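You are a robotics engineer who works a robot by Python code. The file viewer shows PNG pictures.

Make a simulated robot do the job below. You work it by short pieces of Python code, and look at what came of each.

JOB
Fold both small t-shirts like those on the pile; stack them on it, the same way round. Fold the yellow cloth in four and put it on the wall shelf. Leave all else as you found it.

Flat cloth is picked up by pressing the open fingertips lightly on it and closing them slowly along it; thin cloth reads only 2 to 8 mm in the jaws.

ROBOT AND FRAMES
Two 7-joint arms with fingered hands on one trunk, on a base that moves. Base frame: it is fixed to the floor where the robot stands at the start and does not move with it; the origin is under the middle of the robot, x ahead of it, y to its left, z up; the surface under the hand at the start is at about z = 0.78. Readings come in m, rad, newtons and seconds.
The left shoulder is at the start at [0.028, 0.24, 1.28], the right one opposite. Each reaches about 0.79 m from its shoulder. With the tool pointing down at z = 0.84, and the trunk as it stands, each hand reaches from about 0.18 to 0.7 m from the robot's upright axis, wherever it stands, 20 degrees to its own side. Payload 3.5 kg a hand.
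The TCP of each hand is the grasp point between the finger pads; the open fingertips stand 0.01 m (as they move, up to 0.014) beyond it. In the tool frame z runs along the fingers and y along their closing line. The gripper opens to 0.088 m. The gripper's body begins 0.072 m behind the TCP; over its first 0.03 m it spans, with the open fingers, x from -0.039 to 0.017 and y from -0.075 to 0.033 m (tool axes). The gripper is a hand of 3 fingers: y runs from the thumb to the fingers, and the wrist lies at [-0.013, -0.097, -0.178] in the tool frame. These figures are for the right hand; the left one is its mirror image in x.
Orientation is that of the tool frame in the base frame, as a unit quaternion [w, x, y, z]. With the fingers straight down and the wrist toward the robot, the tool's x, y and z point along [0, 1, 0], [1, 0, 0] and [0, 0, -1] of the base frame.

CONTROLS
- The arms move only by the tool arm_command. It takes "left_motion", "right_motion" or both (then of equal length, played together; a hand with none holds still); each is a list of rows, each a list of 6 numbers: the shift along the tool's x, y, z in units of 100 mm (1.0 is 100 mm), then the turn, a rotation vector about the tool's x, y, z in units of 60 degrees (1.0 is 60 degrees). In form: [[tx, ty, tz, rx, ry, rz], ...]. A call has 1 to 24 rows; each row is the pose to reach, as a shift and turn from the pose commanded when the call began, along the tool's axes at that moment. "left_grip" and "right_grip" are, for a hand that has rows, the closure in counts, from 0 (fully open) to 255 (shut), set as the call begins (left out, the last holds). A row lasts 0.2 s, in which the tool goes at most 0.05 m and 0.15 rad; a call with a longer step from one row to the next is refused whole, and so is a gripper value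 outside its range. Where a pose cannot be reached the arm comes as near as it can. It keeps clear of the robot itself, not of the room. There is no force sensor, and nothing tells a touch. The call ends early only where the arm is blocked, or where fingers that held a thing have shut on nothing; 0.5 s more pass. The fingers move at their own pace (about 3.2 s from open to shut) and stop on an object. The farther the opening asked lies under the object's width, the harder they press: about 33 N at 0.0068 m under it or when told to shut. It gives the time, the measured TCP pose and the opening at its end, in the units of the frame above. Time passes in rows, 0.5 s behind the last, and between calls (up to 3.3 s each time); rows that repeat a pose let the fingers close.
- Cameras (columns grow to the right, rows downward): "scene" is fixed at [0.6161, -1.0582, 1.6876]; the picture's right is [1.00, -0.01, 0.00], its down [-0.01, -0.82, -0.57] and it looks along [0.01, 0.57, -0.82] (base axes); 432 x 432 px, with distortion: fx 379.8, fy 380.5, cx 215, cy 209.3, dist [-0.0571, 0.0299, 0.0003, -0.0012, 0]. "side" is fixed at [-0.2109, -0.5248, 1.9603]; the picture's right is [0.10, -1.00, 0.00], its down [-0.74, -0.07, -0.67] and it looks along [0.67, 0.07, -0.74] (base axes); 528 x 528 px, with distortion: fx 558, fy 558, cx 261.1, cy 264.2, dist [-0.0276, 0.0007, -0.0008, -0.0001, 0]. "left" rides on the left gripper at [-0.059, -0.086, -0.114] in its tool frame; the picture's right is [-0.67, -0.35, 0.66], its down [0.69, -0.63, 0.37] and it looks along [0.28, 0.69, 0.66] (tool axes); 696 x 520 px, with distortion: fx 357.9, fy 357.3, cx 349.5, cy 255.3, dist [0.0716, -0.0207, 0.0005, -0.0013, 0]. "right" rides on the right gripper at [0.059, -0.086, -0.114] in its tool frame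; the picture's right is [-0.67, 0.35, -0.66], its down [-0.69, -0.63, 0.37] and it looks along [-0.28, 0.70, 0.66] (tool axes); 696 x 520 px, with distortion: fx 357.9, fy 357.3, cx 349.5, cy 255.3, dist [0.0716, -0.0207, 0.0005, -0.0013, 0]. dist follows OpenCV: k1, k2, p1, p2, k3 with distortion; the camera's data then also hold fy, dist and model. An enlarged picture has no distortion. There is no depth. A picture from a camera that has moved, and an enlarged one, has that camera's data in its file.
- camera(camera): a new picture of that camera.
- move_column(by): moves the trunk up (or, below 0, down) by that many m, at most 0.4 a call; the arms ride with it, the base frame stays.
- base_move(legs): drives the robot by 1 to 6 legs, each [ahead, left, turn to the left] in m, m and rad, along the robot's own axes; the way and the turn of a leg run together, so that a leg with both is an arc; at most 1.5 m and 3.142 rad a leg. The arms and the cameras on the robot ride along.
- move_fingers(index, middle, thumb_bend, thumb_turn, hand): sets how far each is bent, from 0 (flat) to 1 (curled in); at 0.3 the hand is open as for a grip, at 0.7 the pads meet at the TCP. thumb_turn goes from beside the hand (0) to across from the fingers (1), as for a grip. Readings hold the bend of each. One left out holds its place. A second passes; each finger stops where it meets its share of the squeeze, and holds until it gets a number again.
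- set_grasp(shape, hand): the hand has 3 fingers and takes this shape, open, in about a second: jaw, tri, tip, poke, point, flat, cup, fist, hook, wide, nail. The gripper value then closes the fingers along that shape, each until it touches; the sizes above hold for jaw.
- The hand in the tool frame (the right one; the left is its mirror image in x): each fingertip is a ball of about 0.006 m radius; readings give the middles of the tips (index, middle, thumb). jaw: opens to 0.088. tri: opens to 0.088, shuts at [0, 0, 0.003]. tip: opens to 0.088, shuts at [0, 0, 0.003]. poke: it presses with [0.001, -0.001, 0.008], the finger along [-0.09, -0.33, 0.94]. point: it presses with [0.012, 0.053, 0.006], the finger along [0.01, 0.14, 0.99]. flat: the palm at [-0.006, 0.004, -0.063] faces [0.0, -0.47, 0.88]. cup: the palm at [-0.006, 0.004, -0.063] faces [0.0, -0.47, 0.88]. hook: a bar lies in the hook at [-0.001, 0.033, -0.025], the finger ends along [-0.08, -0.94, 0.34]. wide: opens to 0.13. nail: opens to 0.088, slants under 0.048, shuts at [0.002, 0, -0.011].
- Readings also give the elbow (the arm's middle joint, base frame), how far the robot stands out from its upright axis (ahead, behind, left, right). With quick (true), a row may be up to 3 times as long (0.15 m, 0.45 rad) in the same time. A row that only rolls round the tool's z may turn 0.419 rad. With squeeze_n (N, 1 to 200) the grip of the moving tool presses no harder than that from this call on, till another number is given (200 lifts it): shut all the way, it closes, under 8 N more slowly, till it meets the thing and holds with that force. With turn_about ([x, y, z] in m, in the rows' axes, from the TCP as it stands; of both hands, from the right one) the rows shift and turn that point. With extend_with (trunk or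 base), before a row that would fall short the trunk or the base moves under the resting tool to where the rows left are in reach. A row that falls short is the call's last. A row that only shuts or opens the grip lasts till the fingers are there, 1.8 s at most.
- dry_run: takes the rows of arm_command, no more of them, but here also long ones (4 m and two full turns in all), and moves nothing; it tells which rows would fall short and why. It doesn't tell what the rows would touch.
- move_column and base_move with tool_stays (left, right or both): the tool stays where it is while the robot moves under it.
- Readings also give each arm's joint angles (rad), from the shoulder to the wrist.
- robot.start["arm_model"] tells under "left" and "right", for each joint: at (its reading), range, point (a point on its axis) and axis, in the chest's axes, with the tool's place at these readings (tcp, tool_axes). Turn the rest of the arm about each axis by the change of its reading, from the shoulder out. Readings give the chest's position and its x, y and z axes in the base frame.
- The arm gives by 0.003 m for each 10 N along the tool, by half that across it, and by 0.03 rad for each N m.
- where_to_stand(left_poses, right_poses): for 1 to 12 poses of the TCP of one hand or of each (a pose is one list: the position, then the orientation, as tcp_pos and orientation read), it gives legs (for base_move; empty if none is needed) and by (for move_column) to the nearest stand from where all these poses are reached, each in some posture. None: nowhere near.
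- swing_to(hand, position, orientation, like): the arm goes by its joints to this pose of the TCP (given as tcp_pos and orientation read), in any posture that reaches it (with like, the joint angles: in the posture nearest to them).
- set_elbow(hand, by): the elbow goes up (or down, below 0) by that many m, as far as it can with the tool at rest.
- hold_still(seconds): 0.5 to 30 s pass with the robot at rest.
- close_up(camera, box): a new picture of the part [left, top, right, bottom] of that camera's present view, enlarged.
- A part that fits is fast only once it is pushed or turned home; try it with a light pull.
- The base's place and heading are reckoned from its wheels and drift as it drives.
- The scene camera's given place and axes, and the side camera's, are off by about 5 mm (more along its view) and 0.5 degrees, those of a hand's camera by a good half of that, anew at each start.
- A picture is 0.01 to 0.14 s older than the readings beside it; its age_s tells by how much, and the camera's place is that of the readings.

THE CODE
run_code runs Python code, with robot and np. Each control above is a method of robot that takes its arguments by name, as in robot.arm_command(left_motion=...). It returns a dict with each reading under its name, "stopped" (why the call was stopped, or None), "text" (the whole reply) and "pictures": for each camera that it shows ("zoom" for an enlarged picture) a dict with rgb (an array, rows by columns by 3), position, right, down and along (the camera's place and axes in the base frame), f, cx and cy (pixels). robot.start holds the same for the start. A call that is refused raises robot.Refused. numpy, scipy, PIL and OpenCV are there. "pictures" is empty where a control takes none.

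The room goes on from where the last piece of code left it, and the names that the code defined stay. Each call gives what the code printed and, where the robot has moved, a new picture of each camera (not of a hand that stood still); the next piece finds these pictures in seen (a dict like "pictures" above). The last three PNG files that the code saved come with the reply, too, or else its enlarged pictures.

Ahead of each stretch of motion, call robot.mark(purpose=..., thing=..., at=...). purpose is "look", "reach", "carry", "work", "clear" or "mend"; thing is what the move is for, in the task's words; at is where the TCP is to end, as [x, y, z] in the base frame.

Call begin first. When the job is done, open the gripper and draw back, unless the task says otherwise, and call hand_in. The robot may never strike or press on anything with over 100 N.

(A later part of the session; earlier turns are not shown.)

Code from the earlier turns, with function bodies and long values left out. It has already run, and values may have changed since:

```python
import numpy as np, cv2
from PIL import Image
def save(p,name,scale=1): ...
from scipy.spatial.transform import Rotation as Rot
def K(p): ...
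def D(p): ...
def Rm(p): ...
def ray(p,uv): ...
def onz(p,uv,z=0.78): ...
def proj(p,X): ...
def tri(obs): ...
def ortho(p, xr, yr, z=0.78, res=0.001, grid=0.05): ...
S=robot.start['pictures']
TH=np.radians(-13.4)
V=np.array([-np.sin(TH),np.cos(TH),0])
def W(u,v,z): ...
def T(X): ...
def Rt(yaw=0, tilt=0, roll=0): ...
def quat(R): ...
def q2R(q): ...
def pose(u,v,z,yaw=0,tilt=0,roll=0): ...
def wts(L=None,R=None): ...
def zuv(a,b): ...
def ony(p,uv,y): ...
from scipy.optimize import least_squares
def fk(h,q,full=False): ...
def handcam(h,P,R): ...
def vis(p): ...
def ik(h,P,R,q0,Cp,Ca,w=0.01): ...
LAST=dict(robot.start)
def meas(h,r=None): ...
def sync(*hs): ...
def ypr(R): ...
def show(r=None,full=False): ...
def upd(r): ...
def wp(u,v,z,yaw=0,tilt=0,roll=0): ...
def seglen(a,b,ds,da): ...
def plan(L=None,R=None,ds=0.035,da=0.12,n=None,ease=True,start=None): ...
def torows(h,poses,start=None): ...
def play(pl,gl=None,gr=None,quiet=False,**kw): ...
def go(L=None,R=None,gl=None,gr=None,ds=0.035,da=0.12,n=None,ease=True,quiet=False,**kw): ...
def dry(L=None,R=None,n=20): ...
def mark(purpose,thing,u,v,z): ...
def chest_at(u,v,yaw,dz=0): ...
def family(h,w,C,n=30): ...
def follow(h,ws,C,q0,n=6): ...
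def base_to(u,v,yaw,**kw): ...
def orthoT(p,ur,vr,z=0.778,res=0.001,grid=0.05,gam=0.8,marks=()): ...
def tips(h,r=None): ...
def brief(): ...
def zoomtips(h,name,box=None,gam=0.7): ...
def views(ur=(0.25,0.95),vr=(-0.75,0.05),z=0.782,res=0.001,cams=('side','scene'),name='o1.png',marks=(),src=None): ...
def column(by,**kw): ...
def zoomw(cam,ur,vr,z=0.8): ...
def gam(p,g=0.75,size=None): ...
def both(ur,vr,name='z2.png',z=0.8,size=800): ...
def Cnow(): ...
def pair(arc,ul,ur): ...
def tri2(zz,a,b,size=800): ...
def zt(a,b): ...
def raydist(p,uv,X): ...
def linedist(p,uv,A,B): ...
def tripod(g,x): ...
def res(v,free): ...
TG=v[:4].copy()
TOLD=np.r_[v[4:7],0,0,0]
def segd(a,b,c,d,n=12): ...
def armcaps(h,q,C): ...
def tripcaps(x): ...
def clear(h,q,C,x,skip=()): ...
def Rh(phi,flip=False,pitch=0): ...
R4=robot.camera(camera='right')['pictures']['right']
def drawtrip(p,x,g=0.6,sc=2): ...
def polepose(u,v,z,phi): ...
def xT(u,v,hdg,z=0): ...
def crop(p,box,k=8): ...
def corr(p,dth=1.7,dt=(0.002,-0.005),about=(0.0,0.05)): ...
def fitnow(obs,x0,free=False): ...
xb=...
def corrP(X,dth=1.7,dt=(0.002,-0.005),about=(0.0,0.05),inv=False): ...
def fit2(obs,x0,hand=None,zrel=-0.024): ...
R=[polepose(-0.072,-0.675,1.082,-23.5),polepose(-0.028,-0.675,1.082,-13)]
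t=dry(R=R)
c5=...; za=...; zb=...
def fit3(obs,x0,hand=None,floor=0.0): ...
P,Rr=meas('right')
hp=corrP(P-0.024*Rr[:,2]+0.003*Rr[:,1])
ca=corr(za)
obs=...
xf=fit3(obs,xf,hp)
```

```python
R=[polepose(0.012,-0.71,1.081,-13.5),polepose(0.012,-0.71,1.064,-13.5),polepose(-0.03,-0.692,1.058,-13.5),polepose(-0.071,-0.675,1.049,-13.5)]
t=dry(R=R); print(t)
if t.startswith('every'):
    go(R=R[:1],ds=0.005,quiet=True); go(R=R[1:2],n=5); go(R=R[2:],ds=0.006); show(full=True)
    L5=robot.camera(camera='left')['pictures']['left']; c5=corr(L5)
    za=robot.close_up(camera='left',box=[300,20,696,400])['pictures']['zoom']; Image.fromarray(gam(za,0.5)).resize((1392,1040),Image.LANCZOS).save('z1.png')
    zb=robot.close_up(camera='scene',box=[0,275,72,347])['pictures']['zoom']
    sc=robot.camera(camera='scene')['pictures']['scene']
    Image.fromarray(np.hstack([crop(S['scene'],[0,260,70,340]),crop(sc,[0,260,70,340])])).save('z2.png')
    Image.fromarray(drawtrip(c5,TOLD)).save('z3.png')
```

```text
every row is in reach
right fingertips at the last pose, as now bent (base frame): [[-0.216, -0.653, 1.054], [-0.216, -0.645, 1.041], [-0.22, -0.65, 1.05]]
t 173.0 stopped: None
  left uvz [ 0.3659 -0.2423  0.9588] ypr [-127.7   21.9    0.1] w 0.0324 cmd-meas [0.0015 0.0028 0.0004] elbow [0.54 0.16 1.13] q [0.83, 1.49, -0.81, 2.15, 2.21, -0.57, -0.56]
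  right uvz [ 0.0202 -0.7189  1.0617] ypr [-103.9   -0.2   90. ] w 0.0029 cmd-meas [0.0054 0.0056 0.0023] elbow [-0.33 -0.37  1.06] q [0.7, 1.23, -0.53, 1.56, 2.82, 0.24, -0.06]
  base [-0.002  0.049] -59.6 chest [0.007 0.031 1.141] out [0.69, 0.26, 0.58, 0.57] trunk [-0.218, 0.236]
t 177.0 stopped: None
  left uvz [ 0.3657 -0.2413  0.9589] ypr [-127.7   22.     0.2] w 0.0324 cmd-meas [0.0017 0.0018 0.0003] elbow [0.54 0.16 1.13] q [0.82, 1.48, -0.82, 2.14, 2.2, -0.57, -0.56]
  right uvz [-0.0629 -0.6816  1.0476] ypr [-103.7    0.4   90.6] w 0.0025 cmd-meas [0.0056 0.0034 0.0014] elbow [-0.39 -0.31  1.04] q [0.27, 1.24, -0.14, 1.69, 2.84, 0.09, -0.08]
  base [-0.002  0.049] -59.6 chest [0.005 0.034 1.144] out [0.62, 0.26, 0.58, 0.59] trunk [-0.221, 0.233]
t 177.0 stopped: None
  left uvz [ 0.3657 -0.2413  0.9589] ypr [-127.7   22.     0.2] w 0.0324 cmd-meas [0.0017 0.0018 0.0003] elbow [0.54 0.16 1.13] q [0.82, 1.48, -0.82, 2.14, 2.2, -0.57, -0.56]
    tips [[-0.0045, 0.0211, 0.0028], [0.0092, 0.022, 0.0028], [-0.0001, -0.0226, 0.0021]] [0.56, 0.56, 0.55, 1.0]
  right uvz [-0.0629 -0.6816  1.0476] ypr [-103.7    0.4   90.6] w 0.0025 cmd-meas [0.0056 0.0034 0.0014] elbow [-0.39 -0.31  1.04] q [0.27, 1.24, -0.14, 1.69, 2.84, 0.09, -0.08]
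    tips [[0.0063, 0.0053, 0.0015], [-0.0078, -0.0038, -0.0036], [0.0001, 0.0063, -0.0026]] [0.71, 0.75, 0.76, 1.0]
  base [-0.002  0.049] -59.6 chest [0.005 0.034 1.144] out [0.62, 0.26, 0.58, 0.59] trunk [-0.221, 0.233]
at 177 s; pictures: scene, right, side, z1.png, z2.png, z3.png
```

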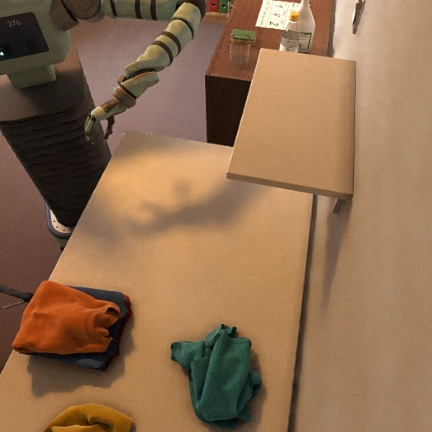

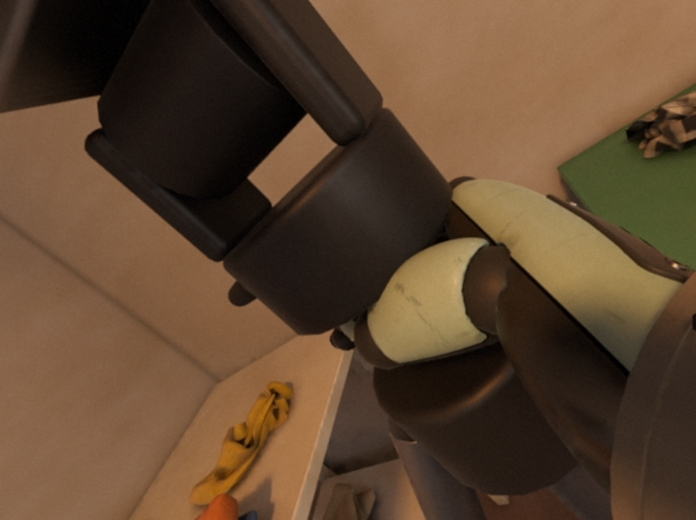

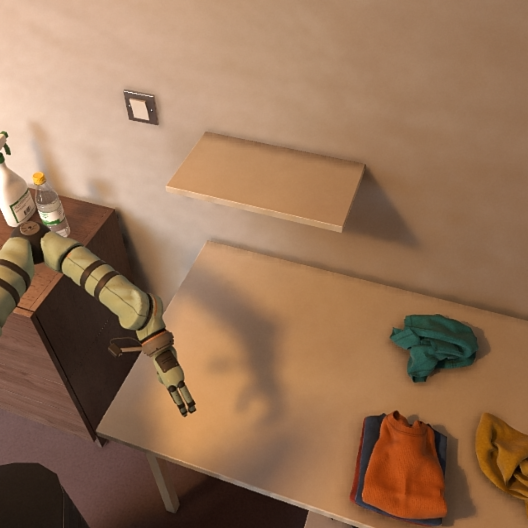

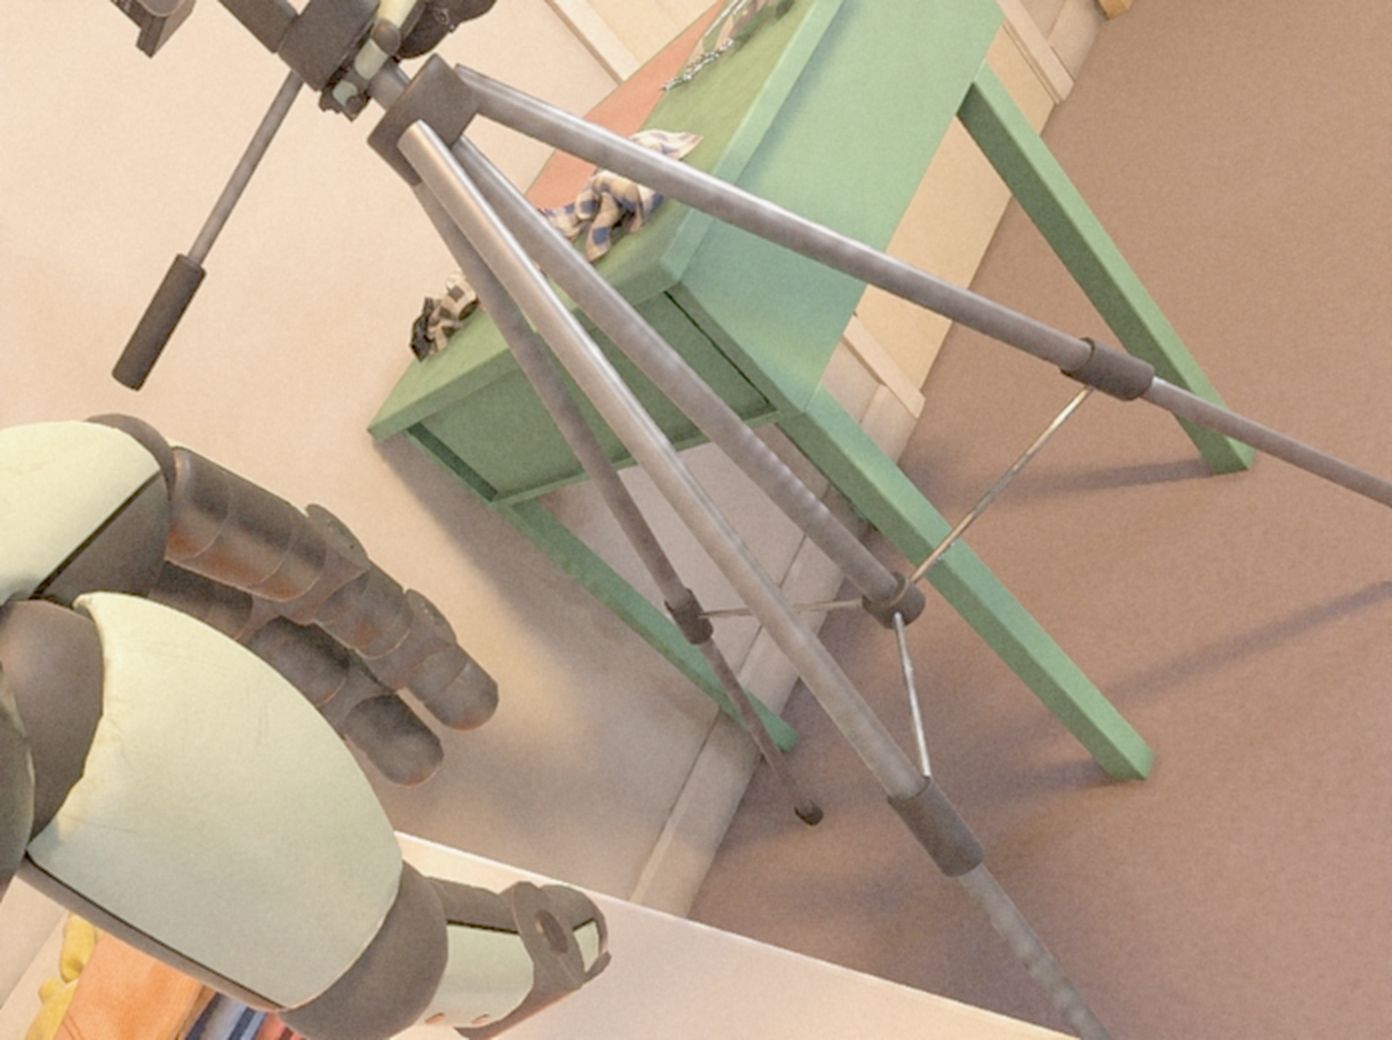

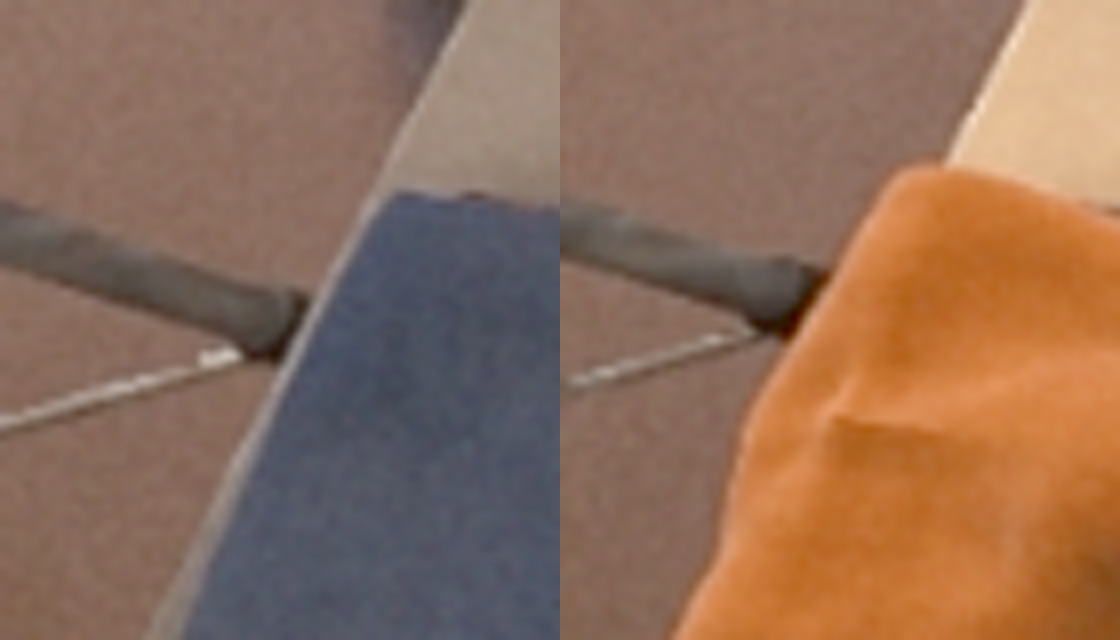

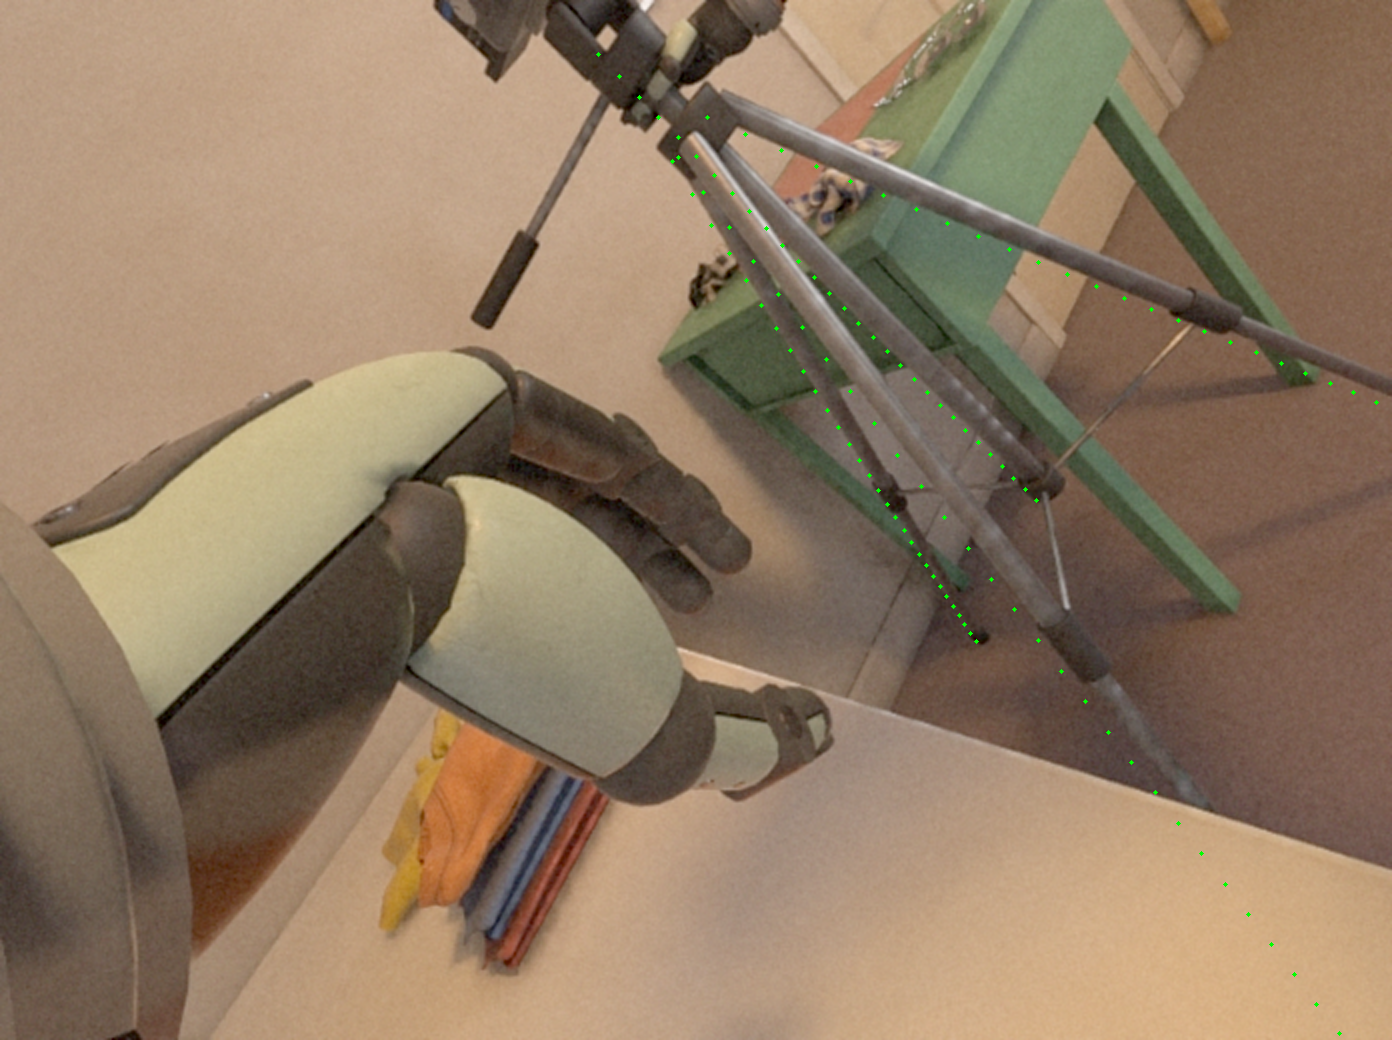

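```python
P,Rr=meas('right'); hp=corrP(P-0.024*Rr[:,2]+0.003*Rr[:,1]); print(T(hp)); ca=corr(za)
obs=[(ca,zt(424,118),'top',0),(ca,zt(893,599),'hub',0),(ca,zt(1107,369),'clamp',2),(ca,zt(936,826),'clamp',0),(ca,zt(689,615),'clamp',1),(ca,zt(808,811),'foot',1),(ca,zt(1088,1030),'leg',0),(ca,zt(1385,488),'leg',2),(sc,(0,288),'leg',0),(sc,(27.5,296.5),'clampt',0)]
xf=fit3(obs,xf,hp,1.0); xf2=fit3(obs,xf,None,1.0)
```

```text
[-0.06330977 -0.68613979  1.04736915]
centre [-0.082 -0.675  0.003] hdg 17.1 feet [[0.279, -0.462, 0.012], [-0.079, -1.094, 0.012], [-0.447, -0.469, 0.02]] top [-0.07  -0.682  1.003] rms 0.0038
centre [-0.081 -0.678  0.001] hdg 17.1 feet [[0.28, -0.465, 0.012], [-0.078, -1.097, 0.012], [-0.446, -0.471, 0.014]] top [-0.078 -0.68   1.001] rms 0.0024
at 177 s; pictures: none, as the robot has not moved
```

```python
mark('clear','camera stand beside the table',-0.17,-0.62,1.045)
p0=polepose(-0.073,-0.677,1.045,-13.5)
go(R=[p0],gr=30,n=10,quiet=True); show(full=True)
Rr=p0[1]
go(R=[(p0[0]-0.05*Rr[:,2],Rr),(p0[0]-0.085*Rr[:,2]+0.01*V,Rr)],ds=0.012)
L5=robot.camera(camera='left')['pictures']['left']; c5=corr(L5); R6=robot.camera(camera='right')['pictures']['right']
sc=robot.camera(camera='scene')['pictures']['scene']
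Image.fromarray(np.hstack([crop(S['scene'],[0,260,70,340]),crop(sc,[0,260,70,340])])).save('z2.png')
Image.fromarray(drawtrip(c5,TOLD)).save('z3.png'); Image.fromarray(drawtrip(corr(R6),TOLD)).save('z1.png')
```

```text
t 180.8 stopped: None
  left uvz [ 0.366  -0.2393  0.9597] ypr [-127.7   22.1    0.1] w 0.0324 cmd-meas [ 0.0014 -0.0002 -0.0005] elbow [0.54 0.16 1.13] q [0.83, 1.47, -0.82, 2.13, 2.2, -0.58, -0.56]
    tips [[-0.0045, 0.0211, 0.0028], [0.0092, 0.022, 0.0028], [-0.0001, -0.0226, 0.0021]] [0.56, 0.56, 0.55, 1.0]
  right uvz [-0.0631 -0.6801  1.0473] ypr [-104.1   -0.    91.4] w 0.0565 cmd-meas [ 0.0037 -0.0001 -0.0023] elbow [-0.39 -0.31  1.04] q [0.28, 1.23, -0.15, 1.67, 2.66, 0.09, 0.1]
    tips [[0.0054, 0.0298, 0.0043], [-0.0093, 0.0294, 0.0035], [-0.0006, -0.0379, 0.0025]] [0.48, 0.49, 0.41, 0.99]
  base [-0.002  0.049] -59.6 chest [0.005 0.039 1.144] out [0.64, 0.26, 0.58, 0.59] trunk [-0.221, 0.233]
t 183.3 stopped: None
  left uvz [ 0.3667 -0.239   0.9597] ypr [-127.7   22.1    0.1] w 0.0324 cmd-meas [ 0.0007 -0.0004 -0.0005] elbow [0.54 0.16 1.13] q [0.83, 1.47, -0.82, 2.14, 2.2, -0.58, -0.56]
  right uvz [-0.1438 -0.6502  1.045 ] ypr [-103.5   -0.1   90.1] w 0.0781 cmd-meas [ 0.0018 -0.0002  0.    ] elbow [-0.43 -0.26  1.03] q [-0.06, 1.2, 0.21, 1.72, 2.48, -0.14, 0.38]
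  base [-0.002  0.049] -59.6 chest [0.006 0.039 1.144] out [0.58, 0.26, 0.58, 0.6] trunk [-0.222, 0.233]
at 183 s; pictures: scene, right, side, z2.png, z3.png, z1.png
```

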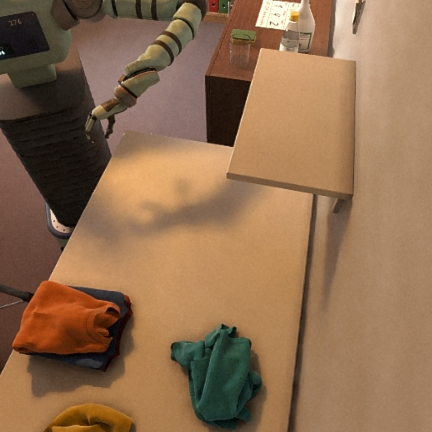

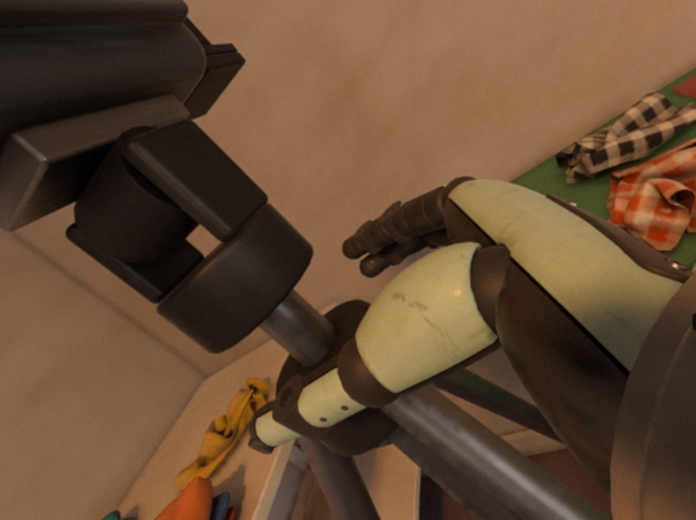

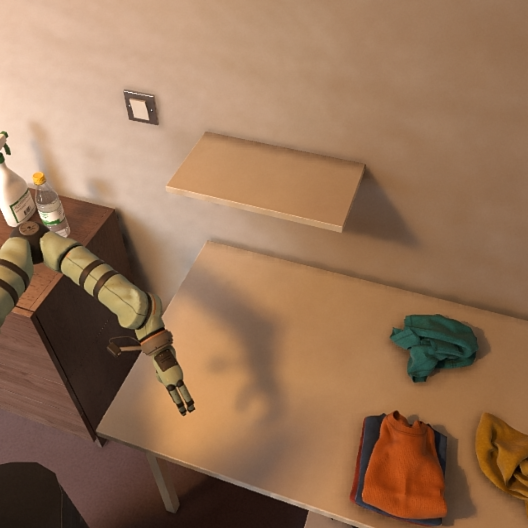

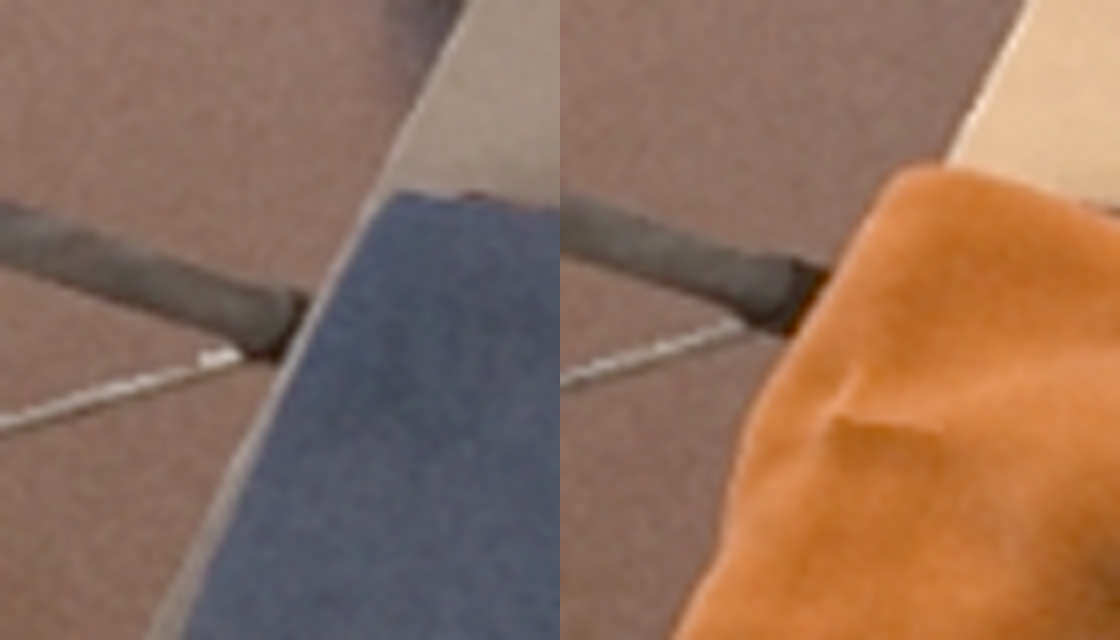

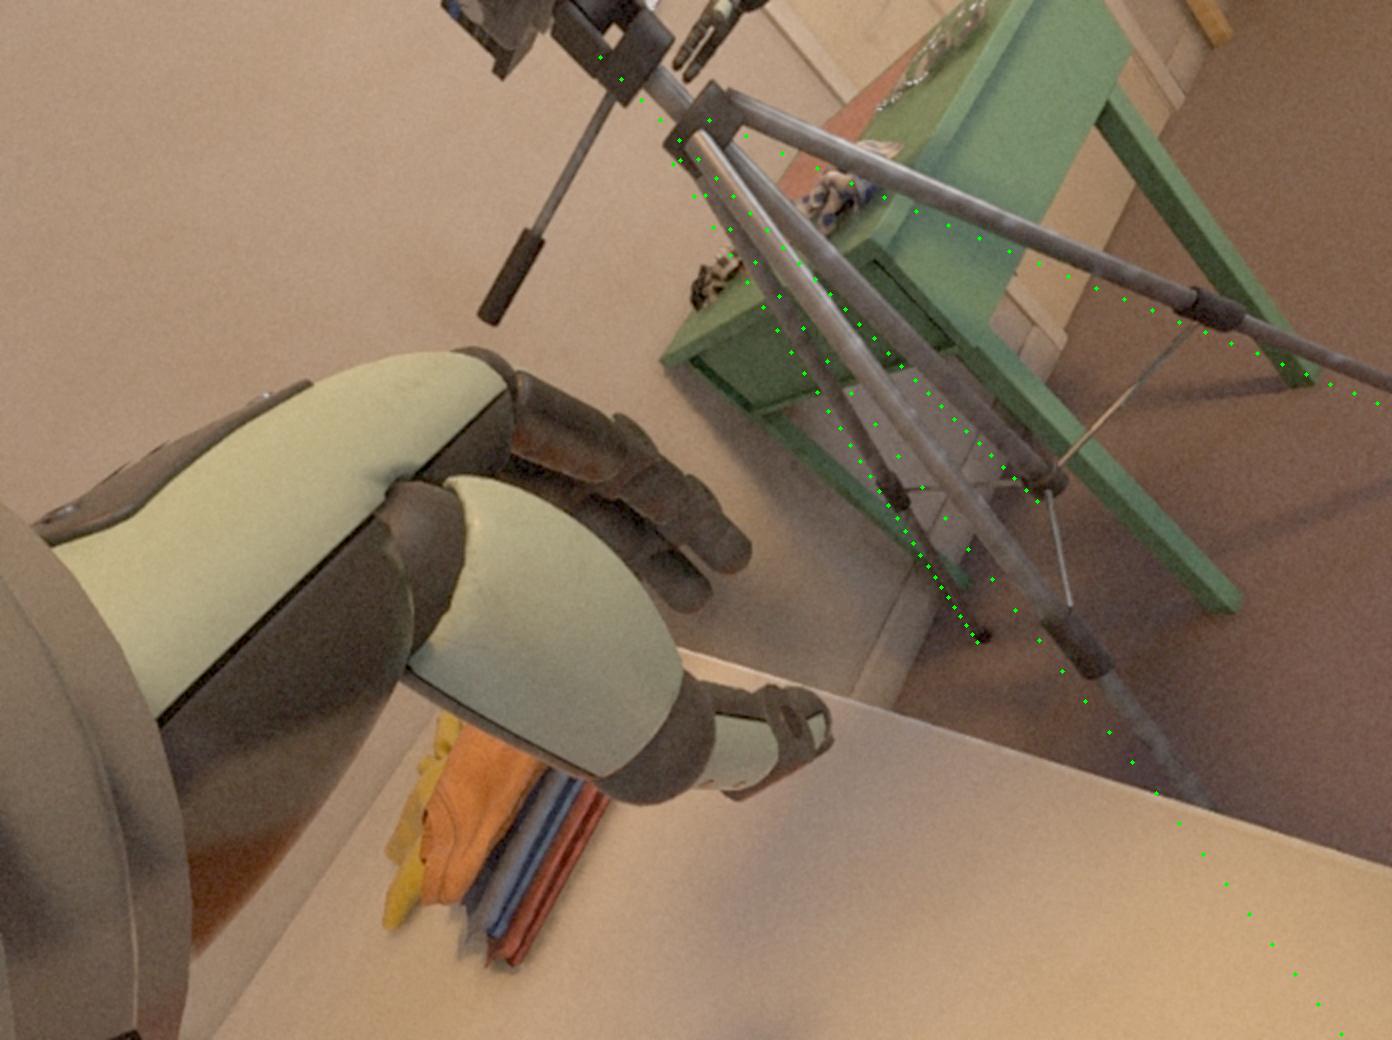

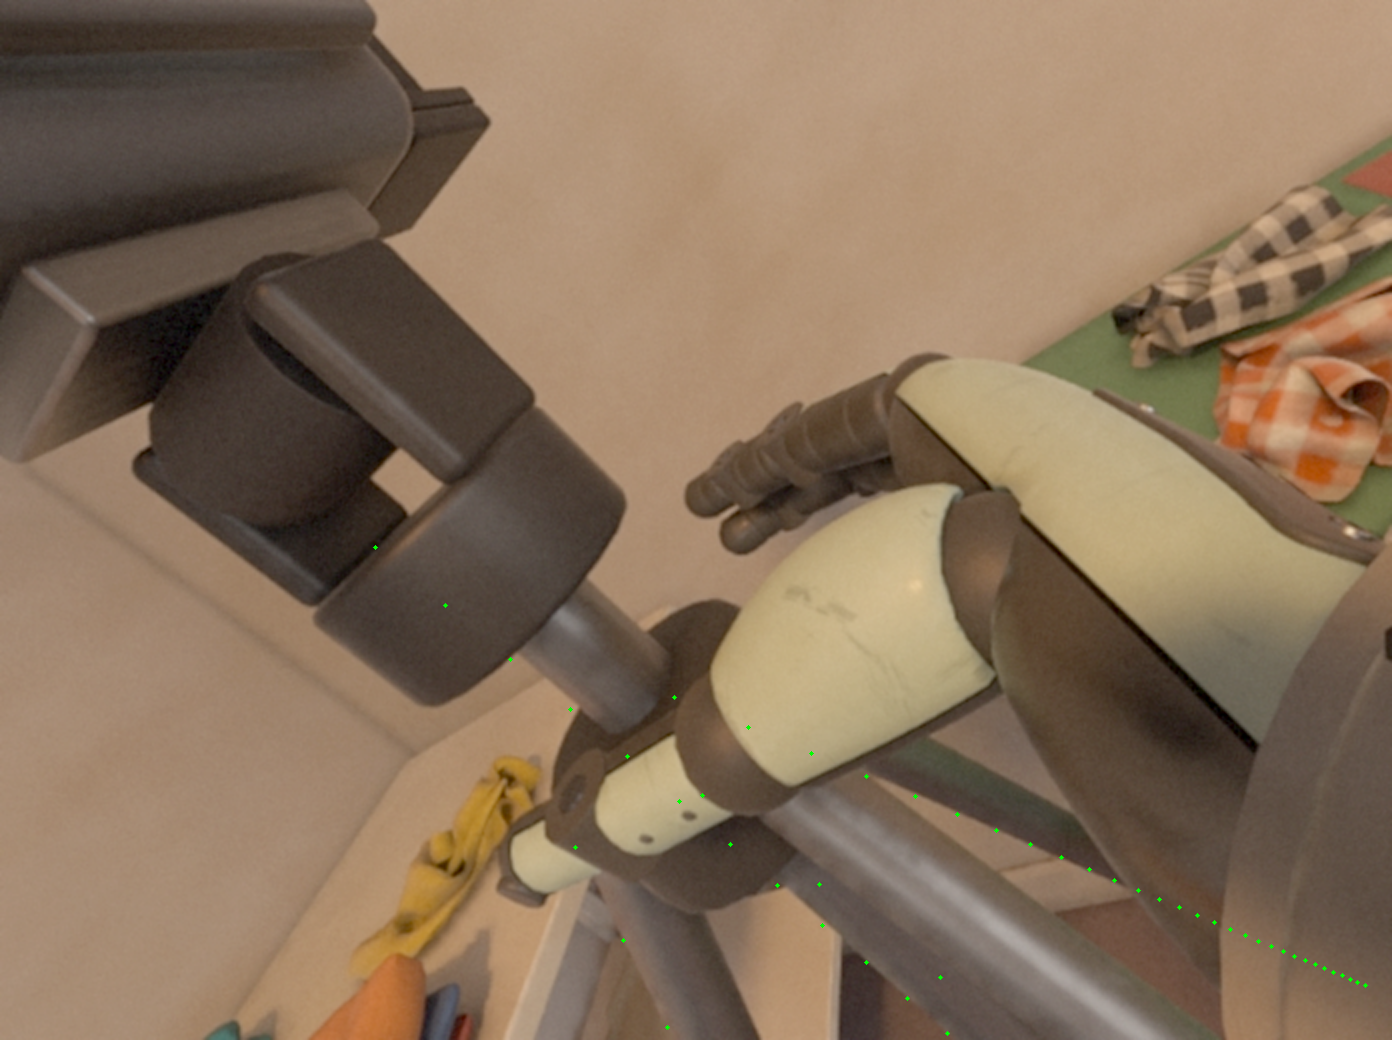

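```python
TNOW=fitnow([(c5,zt(703,121),'top',0),(c5,zt(1042,476),'hub',0),(c5,zt(1212,309),'clamp',2),(c5,zt(1078,644),'clamp',0),(c5,zt(983,634),'foot',1),(sc,(0,287.7),'leg',0),(sc,(26,296),'leg',0)],TOLD); TNOW[3:]=0
def tf(x,pl): return np.array([x[0],x[1],0])+Rot.from_euler('z',x[2]).as_matrix()@pl
o=least_squares(lambda pl:np.r_[raydist(corr(R4),zt(450,497),tf(xb,pl)),raydist(c5,zt(490,317),tf(TNOW,pl))],[0.2,-0.1,1.0]); HANDLE=tf(TNOW,o.x); print('handle end',T(HANDLE).round(3),o.fun.round(4))
pl=Rot.from_euler('z',-xb[2]).as_matrix()@(W(0.172,-0.576,1.248)-[xb[0],xb[1],0]); print('lens top corner',T(tf(TNOW,pl)).round(3))
r=robot.close_up(camera='left',box=[175,340,335,495]); Image.fromarray(gam(r['pictures']['zoom'],0.6)).resize((1044,780),Image.LANCZOS).save('z1.png')
```

```text
centre [-0.089 -0.679] hdg 16.9 tilt/z  rms 0.0029
handle end [ 0.135 -0.826  1.051] [-0.0041 -0.0007  0.0002  0.0046 -0.003  -0.0003]
lens top corner [-0.054 -0.542  1.248]
at 183 s; pictures: z1.png
```

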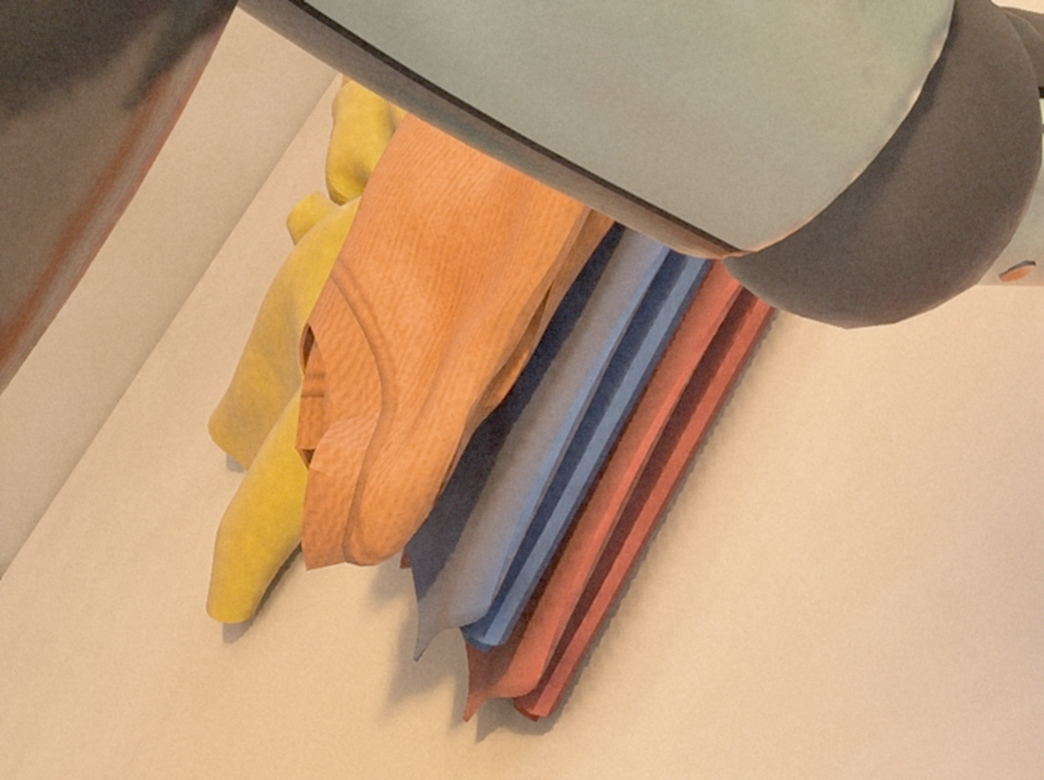

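```python
x,y,hd=LAST['robot x, y, heading']; Rz=Rot.from_euler('z',hd).as_matrix(); C=Cnow()
CREL=(Rz.T@(C[0]-[x,y,0]),Rz.T@C[1]); print(CREL[0].round(3))
def chest2(u,v,yaw,dz=0):
    Rz=Rot.from_euler('z',TH+np.radians(yaw)).as_matrix(); pitch=Rot.from_euler('y',-dz*0.9).as_matrix()
    return Rz@(CREL[0]+[-dz*0.24,0,dz])+W(u,v,0),Rz@pitch@CREL[1]
def tripcaps(x=None):
    x=TNOW; f,t,c,top,hub=tripod(TG,x)
    return [(f[i],t[i],0.015) for i in range(3)]+[(hub,top+[0,0,0.15],0.015),(top-[0,0,0.01],top+[0,0,0.09],0.045),(W(-0.09,-0.76,1.21),W(-0.09,-0.57,1.21),0.065),(top+[0,0,0.08],HANDLE,0.02),(top+[0,0,0.08],W(0.15,-0.72,1.03),0.015)]
def tabclear(h,q,C):
    m=9
    for k,(a,b,r) in armcaps(h,q,C).items():
        if k in('fing','palm'): continue
        for s_ in np.linspace(0,1,6):
            u,v,z=T(a+(b-a)*s_)
            m=min(m,np.linalg.norm([max(0.33-u,0),max(v+0.02,0),max(z-0.781,0)])-r, np.linalg.norm([max(0.35-u,u-0.57,0),max(v+0.6,-0.78-v,0),max(z-0.87,0)])-r,
                  np.linalg.norm([max(0.766-u,0),max(v+0.039,-0.445-v,0),max(z-1.153,1.13-z,0)])-r)
    return m
def armarm(ql,qr_,C):
    return min((segd(a,b,c,d)-r-r2,k+'/'+k2) for k,(a,b,r) in armcaps('left',ql,C).items() for k2,(c,d,r2) in armcaps('right',qr_,C).items())
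QL0=np.array([1.0,0.5,-0.9,1.7,1.2,-1.4,0.6]); QR0=np.array([0.6,0.6,-0.4,1.7,0.9,-1.4,0.9])
def evalpath(Ls,Rs,C,ql=QL0,qr_=QR0,verbose=True):
    for wl,wr in zip(Ls,Rs):
        ql,el,pl=ik('left',*wl,ql,*C,w=0.02); qr_,er,pr=ik('right',*wr,qr_,*C,w=0.02)
        print(' L',T(wl[0]).round(2),'e%.3f'%el,'q',ql.round(1),'el',T(pl[3]).round(2),'tab %.2f'%tabclear('left',ql,C),'| R e%.3f'%er,'q',qr_.round(1),'el',T(pr[3]).round(2),'trip',clear('right',qr_,C,None),'tab %.2f'%tabclear('right',qr_,C),'| aa %.3f %s'%armarm(ql,qr_,C))
def wq(u,v,z,yaw,pitch):
    # yaw about z first, then the whole hand pitched about the table's v axis (fingers toward the wall)
    return (W(u,v,z),Rot.from_rotvec(-np.radians(pitch)*V).as_matrix()@Rt(yaw))
for stand in [(0.08,-0.14,-40),(0.08,-0.16,-50),(0.08,-0.16,-32)]:
    print(stand); C=chest2(*stand)
    Ls=[wp(0.38,-0.635,0.83,-70,0),wp(0.47,-0.63,1.02,-70,20),wp(0.60,-0.62,1.05,-60,40),wp(0.48,-0.63,0.93,-65,25),wp(0.38,-0.635,0.85,-70,15)]
    Rs=[wp(0.38,-0.745,0.83,-15,0),wp(0.47,-0.745,1.02,-15,25),wp(0.60,-0.735,1.05,-20,50),wp(0.48,-0.745,0.93,-20,35),wp(0.38,-0.75,0.85,-20,25)]
    evalpath(Ls,Rs,C)
```

```text
[0.013 0.002 1.143]
(0.08, -0.14, -40)
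 L [ 0.38 -0.64  0.83] e0.000 q [ 1.3 -0.1 -1.   0.8  0.9 -1.2  1. ] el [ 0.4  -0.26  1.02] tab 0.07 | R e0.000 q [ 0.8  0.7 -0.3  1.3  1.3 -1.3  0.2] el [ 0.03 -0.6   0.97] trip (np.float64(-0.012), 'fore7') tab 0.06 | aa 0.008 palm/cam
 L [ 0.47 -0.63  1.02] e0.000 q [ 1.4  0.2 -0.8  1.3  0.9 -1.3  1. ] el [ 0.49 -0.22  1.06] tab 0.21 | R e0.000 q [ 1.   0.7 -0.2  1.4  1.2 -1.2  0.3] el [ 0.07 -0.62  1.01] trip (np.float64(-0.003), 'fore7') tab 0.19 | aa 0.034 fing/fing
 L [ 0.6  -0.62  1.05] e0.000 q [ 1.3  0.4 -0.7  1.3  0.4 -1.   1.1] el [ 0.52 -0.17  1.05] tab 0.19 | R e0.000 q [ 1.1  0.4 -0.2  1.1  0.7 -0.5  0.1] el [ 0.16 -0.57  1.01] trip (np.float64(0.068), 'fore7') tab 0.13 | aa 0.031 fing/fing
 L [ 0.48 -0.63  0.93] e0.000 q [ 1.2  0.2 -0.8  1.3  0.5 -1.1  1.1] el [ 0.47 -0.2   1.  ] tab 0.12 | R e0.000 q [ 0.8  0.5 -0.2  1.4  0.9 -0.8  0.2] el [ 0.05 -0.58  0.95] trip (np.float64(0.022), 'fore7') tab 0.08 | aa 0.033 fing/fing
 L [ 0.38 -0.64  0.85] e0.000 q [ 1.2 -0.  -0.9  1.2  0.5 -1.2  1.1] el [ 0.42 -0.22  0.98] tab 0.08 | R e0.000 q [ 0.5  0.7 -0.2  1.6  1.  -0.8  0.1] el [-0.03 -0.58  0.93] trip (np.float64(-0.009), 'fore0') tab 0.06 | aa 0.030 palm/cam
(0.08, -0.16, -50)
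 L [ 0.38 -0.64  0.83] e0.000 q [ 1.1  0.2 -0.9  1.3  0.8 -1.5  1.2] el [ 0.45 -0.27  0.98] tab 0.07 | R e0.000 q [ 0.9  0.5 -0.4  1.2  1.2 -1.3  0.2] el [ 0.03 -0.6   0.97] trip (np.float64(-0.01), 'fore7') tab 0.06 | aa 0.008 palm/cam
 L [ 0.47 -0.63  1.02] e0.000 q [ 1.2  0.4 -0.7  1.7  0.9 -1.6  1.2] el [ 0.52 -0.24  1.03] tab 0.19 | R e0.000 q [ 1.1  0.4 -0.3  1.3  1.1 -1.2  0.2] el [ 0.07 -0.61  1.02] trip (np.float64(0.005), 'fore7') tab 0.19 | aa 0.034 fing/fing
 L [ 0.6  -0.62  1.05] e0.000 q [ 1.1  0.6 -0.6  1.6  0.5 -1.2  1.2] el [ 0.56 -0.19  1.02] tab 0.18 | R e0.000 q [ 1.3  0.2 -0.3  0.8  0.7 -0.4 -0. ] el [ 0.15 -0.56  1.04] trip (np.float64(0.073), 'fore7') tab 0.15 | aa 0.031 fing/fing
 L [ 0.48 -0.63  0.93] e0.000 q [ 1.   0.4 -0.7  1.6  0.5 -1.4  1.2] el [ 0.51 -0.21  0.97] tab 0.12 | R e0.000 q [ 0.9  0.4 -0.4  1.3  0.8 -0.7  0.1] el [ 0.05 -0.58  0.96] trip (np.float64(0.021), 'fore7') tab 0.08 | aa 0.033 fing/fing
 L [ 0.38 -0.64  0.85] e0.000 q [ 1.   0.2 -0.9  1.5  0.5 -1.4  1.3] el [ 0.45 -0.24  0.95] tab 0.08 | R e0.000 q [ 0.7  0.5 -0.4  1.5  1.  -0.8  0.1] el [-0.03 -0.58  0.93] trip (np.float64(-0.008), 'fore0') tab 0.06 | aa 0.030 palm/cam
(0.08, -0.16, -32)
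 L [ 0.38 -0.64  0.83] e0.000 q [ 1.4 -0.3 -1.   0.7  0.9 -1.2  0.9] el [ 0.38 -0.25  1.03] tab 0.07 | R e0.000 q [ 0.6  0.8 -0.2  1.6  1.3 -1.3  0.4] el [ 0.01 -0.64  0.97] trip (np.float64(-0.023), 'fore7') tab 0.06 | aa 0.008 palm/cam
 L [ 0.47 -0.63  1.02] e0.000 q [ 1.4  0.1 -0.8  1.2  0.9 -1.3  1. ] el [ 0.47 -0.21  1.07] tab 0.21 | R e0.000 q [ 0.8  0.8 -0.1  1.7  1.2 -1.3  0.5] el [ 0.07 -0.65  1.  ] trip (np.float64(-0.03), 'fore7') tab 0.19 | aa 0.034 fing/fing
 L [ 0.6  -0.62  1.05] e0.000 q [ 1.4  0.2 -0.7  1.2  0.4 -0.9  1. ] el [ 0.49 -0.17  1.05] tab 0.19 | R e0.000 q [ 0.9  0.5 -0.1  1.4  0.6 -0.7  0.3] el [ 0.16 -0.6   0.97] trip (np.float64(0.051), 'fore7') tab 0.12 | aa 0.031 fing/fing
 L [ 0.48 -0.63  0.93] e0.000 q [ 1.2  0.  -0.9  1.2  0.5 -1.1  1.1] el [ 0.45 -0.19  1.01] tab 0.12 | R e0.000 q [ 0.6  0.7 -0.1  1.6  0.8 -0.8  0.4] el [ 0.05 -0.61  0.93] trip (np.float64(0.014), 'fore0') tab 0.08 | aa 0.033 fing/fing
 L [ 0.38 -0.64  0.85] e0.000 q [ 1.2 -0.1 -1.   1.1  0.5 -1.1  1.1] el [ 0.4  -0.22  0.99] tab 0.08 | R e0.000 q [ 0.3  0.8 -0.1  1.8  0.9 -0.8  0.3] el [-0.04 -0.61  0.93] trip (np.float64(-0.035), 'fore0') tab 0.06 | aa 0.030 palm/cam
at 183 s; pictures: none, as the robot has not moved
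```

```python
QR1=np.array([0.8,-0.1,0.6,1.4,1.8,-1.9,0.3])
for stand in [(0.08,-0.12,-42),(0.08,-0.08,-45),(0.09,-0.11,-50)]:
    print(stand); C=chest2(*stand)
    Ls=[wp(0.38,-0.625,0.83,-75,0),wp(0.47,-0.62,1.02,-70,20),wp(0.59,-0.61,1.05,-60,40),wp(0.48,-0.62,0.93,-65,25),wp(0.38,-0.625,0.85,-75,15)]
    Rs=[wp(0.38,-0.75,0.83,-20,0),wp(0.47,-0.745,1.02,-20,25),wp(0.59,-0.735,1.05,-22,50),wp(0.48,-0.745,0.93,-20,35),wp(0.38,-0.75,0.85,-20,20)]
    evalpath(Ls,Rs,C,qr_=QR1)
C=chest2(0.08,-0.10,-45)
for x in family('right',wp(0.38,-0.75,0.85,-20,20),C,25): print(x.round(2),clear('right',x[:7],C,None))
```

```text
(0.08, -0.12, -42)
 L [ 0.38 -0.62  0.83] e0.000 q [ 1.3 -0.1 -0.9  0.8  0.9 -1.2  0.9] el [ 0.41 -0.24  1.03] tab 0.07 | R e0.000 q [ 0.8  0.3  0.2  1.2  0.9 -1.6  0. ] el [ 0.09 -0.52  0.94] trip (np.float64(0.029), 'fore7') tab 0.06 | aa 0.007 palm/cam
 L [ 0.47 -0.62  1.02] e0.000 q [ 1.4  0.2 -0.8  1.3  0.8 -1.4  1. ] el [ 0.49 -0.21  1.06] tab 0.21 | R e0.000 q [ 1.   0.3  0.3  1.4  0.9 -1.5  0.1] el [ 0.14 -0.53  0.98] trip (np.float64(0.057), 'fore7') tab 0.17 | aa 0.035 palm/cam
 L [ 0.59 -0.61  1.05] e0.000 q [ 1.3  0.4 -0.7  1.3  0.4 -1.   1.1] el [ 0.52 -0.17  1.04] tab 0.20 | R e0.000 q [ 1.1  0.1  0.2  1.   0.7 -0.6 -0.3] el [ 0.18 -0.51  1.  ] trip (np.float64(0.111), 'fore7') tab 0.13 | aa 0.040 fing/fing
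 L [ 0.48 -0.62  0.93] e0.000 q [ 1.2  0.2 -0.8  1.3  0.5 -1.2  1.2] el [ 0.47 -0.19  1.  ] tab 0.12 | R e0.000 q [ 0.8  0.2  0.2  1.3  0.9 -0.9 -0.2] el [ 0.1  -0.51  0.93] trip (np.float64(0.054), 'fore7') tab 0.08 | aa 0.042 fing/cam
 L [ 0.38 -0.62  0.85] e0.000 q [ 1.2  0.  -0.9  1.2  0.6 -1.1  1. ] el [ 0.43 -0.21  0.99] tab 0.09 | R e0.000 q [ 0.6  0.3  0.2  1.4  1.  -1.2 -0.1] el [ 0.04 -0.51  0.9 ] trip (np.float64(0.014), 'fore7') tab 0.06 | aa 0.031 palm/cam
(0.08, -0.08, -45)
 L [ 0.38 -0.62  0.83] e0.000 q [ 1.5 -0.2 -0.9  0.4  1.  -1.   0.7] el [ 0.36 -0.25  1.06] tab 0.07 | R e0.000 q [ 1.   0.3  0.2  0.9  0.9 -1.4 -0.1] el [ 0.1  -0.51  0.98] trip (np.float64(0.027), 'fore7') tab 0.06 | aa 0.007 palm/cam
 L [ 0.47 -0.62  1.02] e0.000 q [ 1.4  0.2 -0.8  1.1  0.8 -1.3  1. ] el [ 0.48 -0.2   1.08] tab 0.21 | R e0.000 q [ 1.2  0.3  0.2  1.1  0.9 -1.3 -0.1] el [ 0.13 -0.51  1.02] trip (np.float64(0.068), 'fore7') tab 0.19 | aa 0.035 palm/cam
 L [ 0.59 -0.61  1.05] e0.000 q [ 1.3  0.3 -0.7  1.2  0.4 -0.9  1.1] el [ 0.51 -0.16  1.06] tab 0.20 | R e0.000 q [ 1.3  0.2  0.2  0.6  1.1 -0.5 -0.8] el [ 0.18 -0.49  1.06] trip (np.float64(0.128), 'fore7') tab 0.15 | aa 0.040 fing/fing
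 L [ 0.48 -0.62  0.93] e0.000 q [ 1.3  0.1 -0.8  1.1  0.5 -1.1  1.1] el [ 0.46 -0.18  1.02] tab 0.12 | R e0.000 q [ 1.   0.3  0.2  1.   1.  -0.9 -0.4] el [ 0.11 -0.49  0.97] trip (np.float64(0.057), 'fore7') tab 0.08 | aa 0.042 fing/cam
 L [ 0.38 -0.62  0.85] e0.000 q [ 1.3 -0.  -0.9  0.9  0.6 -1.   1. ] el [ 0.41 -0.21  1.01] tab 0.09 | R e0.000 q [ 0.8  0.4  0.2  1.2  1.1 -1.1 -0.3] el [ 0.05 -0.49  0.94] trip (np.float64(0.013), 'fore7') tab 0.06 | aa 0.031 palm/cam
(0.09, -0.11, -50)
 L [ 0.38 -0.62  0.83] e0.000 q [ 1.2  0.1 -0.9  1.   0.9 -1.3  1. ] el [ 0.44 -0.25  1.01] tab 0.07 | R e0.000 q [ 1.   0.2  0.1  1.   0.9 -1.4 -0.1] el [ 0.09 -0.52  0.97] trip (np.float64(0.026), 'fore7') tab 0.06 | aa 0.007 palm/cam
 L [ 0.47 -0.62  1.02] e0.000 q [ 1.3  0.4 -0.7  1.5  0.8 -1.5  1.2] el [ 0.52 -0.22  1.05] tab 0.20 | R e0.000 q [ 1.2  0.2  0.2  1.1  0.9 -1.3 -0. ] el [ 0.13 -0.52  1.01] trip (np.float64(0.063), 'fore7') tab 0.18 | aa 0.035 palm/cam
 L [ 0.59 -0.61  1.05] e0.000 q [ 1.2  0.5 -0.7  1.5  0.4 -1.1  1.2] el [ 0.55 -0.17  1.03] tab 0.18 | R e0.000 q [ 1.3  0.1  0.1  0.7  1.  -0.4 -0.6] el [ 0.17 -0.5   1.05] trip (np.float64(0.117), 'fore7') tab 0.15 | aa 0.040 fing/fing
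 L [ 0.48 -0.62  0.93] e0.000 q [ 1.1  0.3 -0.8  1.4  0.5 -1.3  1.3] el [ 0.5  -0.2   0.99] tab 0.12 | R e0.000 q [ 1.   0.2  0.1  1.1  1.  -0.8 -0.3] el [ 0.1  -0.5   0.96] trip (np.float64(0.053), 'fore7') tab 0.08 | aa 0.042 fing/cam
 L [ 0.38 -0.62  0.85] e0.000 q [ 1.1  0.2 -0.9  1.3  0.5 -1.2  1.2] el [ 0.46 -0.22  0.97] tab 0.09 | R e0.000 q [ 0.8  0.3  0.1  1.2  1.  -1.1 -0.2] el [ 0.04 -0.5   0.93] trip (np.float64(0.013), 'fore7') tab 0.06 | aa 0.031 palm/cam
[ 0.74  0.39  0.07  1.26  1.06 -1.12 -0.17  0.03 -0.51  0.93  0.79] (np.float64(0.012), 'fore7')
[ 0.74  0.53 -0.13  1.26  1.14 -0.99 -0.09  0.01 -0.53  0.94  0.93] (np.float64(0.005), 'fore7')
[ 0.97 -0.09  0.89  1.28  0.68 -1.46 -0.61  0.15 -0.44  0.94  0.31] (np.float64(0.02), 'fore7')
[ 0.79  0.7  -0.4   1.27  1.22 -0.8   0.02 -0.01 -0.56  0.97  1.1 ] (np.float64(-0.003), 'fore7')
[ 1.11  1.   -1.17  1.28 -2.02  0.34 -3.   -0.02 -0.61  1.07  0.  ] (np.float64(-0.029), 'fore7')
[ 1.25  1.03 -1.43  1.29  1.21 -0.2   0.48 -0.01 -0.61  1.1   1.13] (np.float64(-0.032), 'fore7')
[ 1.25  1.03 -1.43  1.29 -2.03  0.2  -2.76 -0.01 -0.61  1.1   0.25] (np.float64(-0.032), 'fore7')
[ 1.3   1.04 -1.52  1.29 -2.08  0.16 -2.63 -0.01 -0.61  1.11  0.37] (np.float64(-0.033), 'fore7')
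[ 1.37  1.04 -1.64  1.29  0.91 -0.1   0.85  0.   -0.61  1.12  0.93] (np.float64(-0.033), 'fore7')
[ 1.4   1.03 -1.69  1.29  0.74 -0.08  1.05  0.   -0.61  1.13  0.88] (np.float64(-0.033), 'fore7')
[ 1.4   1.03 -1.69  1.29  0.72 -0.08  1.06  0.   -0.61  1.13  0.88] (np.float64(-0.033), 'fore7')
[ 1.43  1.03 -1.75  1.29 -2.86  0.06 -1.67  0.01 -0.61  1.13  0.  ] (np.float64(-0.033), 'fore7')
[ 1.46  1.03 -1.81  1.28 -0.14 -0.06  1.98  0.01 -0.61  1.14  0.76] (np.float64(-0.032), 'fore7')
[ 1.49  1.02 -1.86  1.28  2.6   0.07 -0.79  0.01 -0.61  1.14  0.26] (np.float64(-0.032), 'fore7')
[ 1.82  0.06  2.57  1.27  2.17  1.24  0.77  0.23 -0.47  1.15  0.  ] (np.float64(0.018), 'fore7')
[ 1.66  0.95 -2.17  1.28  1.9   0.22  0.04  0.04 -0.61  1.17  0.39] (np.float64(-0.026), 'fore7')
[ 1.82  0.8  -2.57  1.27  1.85  0.47  0.27  0.09 -0.59  1.2   0.  ] (np.float64(-0.013), 'fore7')
at 183 s; pictures: none, as the robot has not moved
```

```python
a_=robot.camera(camera='side')['pictures']['side']; b_=robot.camera(camera='scene')['pictures']['scene']
Image.fromarray(np.hstack([gam(a_,size=800),gam(b_,size=800)])).save('ov.png')
views((0.25,1.0),(-1.25,0.05),res=0.0015)
zz=both((0.3,0.95),(-0.9,-0.5),z=0.82)
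show()
```

```text
t 183.3 stopped: None
  left uvz [ 0.3667 -0.239   0.9597] ypr [-127.7   22.1    0.1] w 0.0324 cmd-meas [ 0.0007 -0.0004 -0.0005] elbow [0.54 0.16 1.13] q [0.83, 1.47, -0.82, 2.14, 2.2, -0.58, -0.56]
  right uvz [-0.1438 -0.6502  1.045 ] ypr [-103.5   -0.1   90.1] w 0.0781 cmd-meas [ 0.0018 -0.0002  0.    ] elbow [-0.43 -0.26  1.03] q [-0.06, 1.2, 0.21, 1.72, 2.48, -0.14, 0.38]
  base [-0.002  0.049] -59.6 chest [0.006 0.039 1.144] out [0.58, 0.26, 0.58, 0.6] trunk [-0.222, 0.233]
at 183 s; pictures: ov.png, o1.png, z2.png
```

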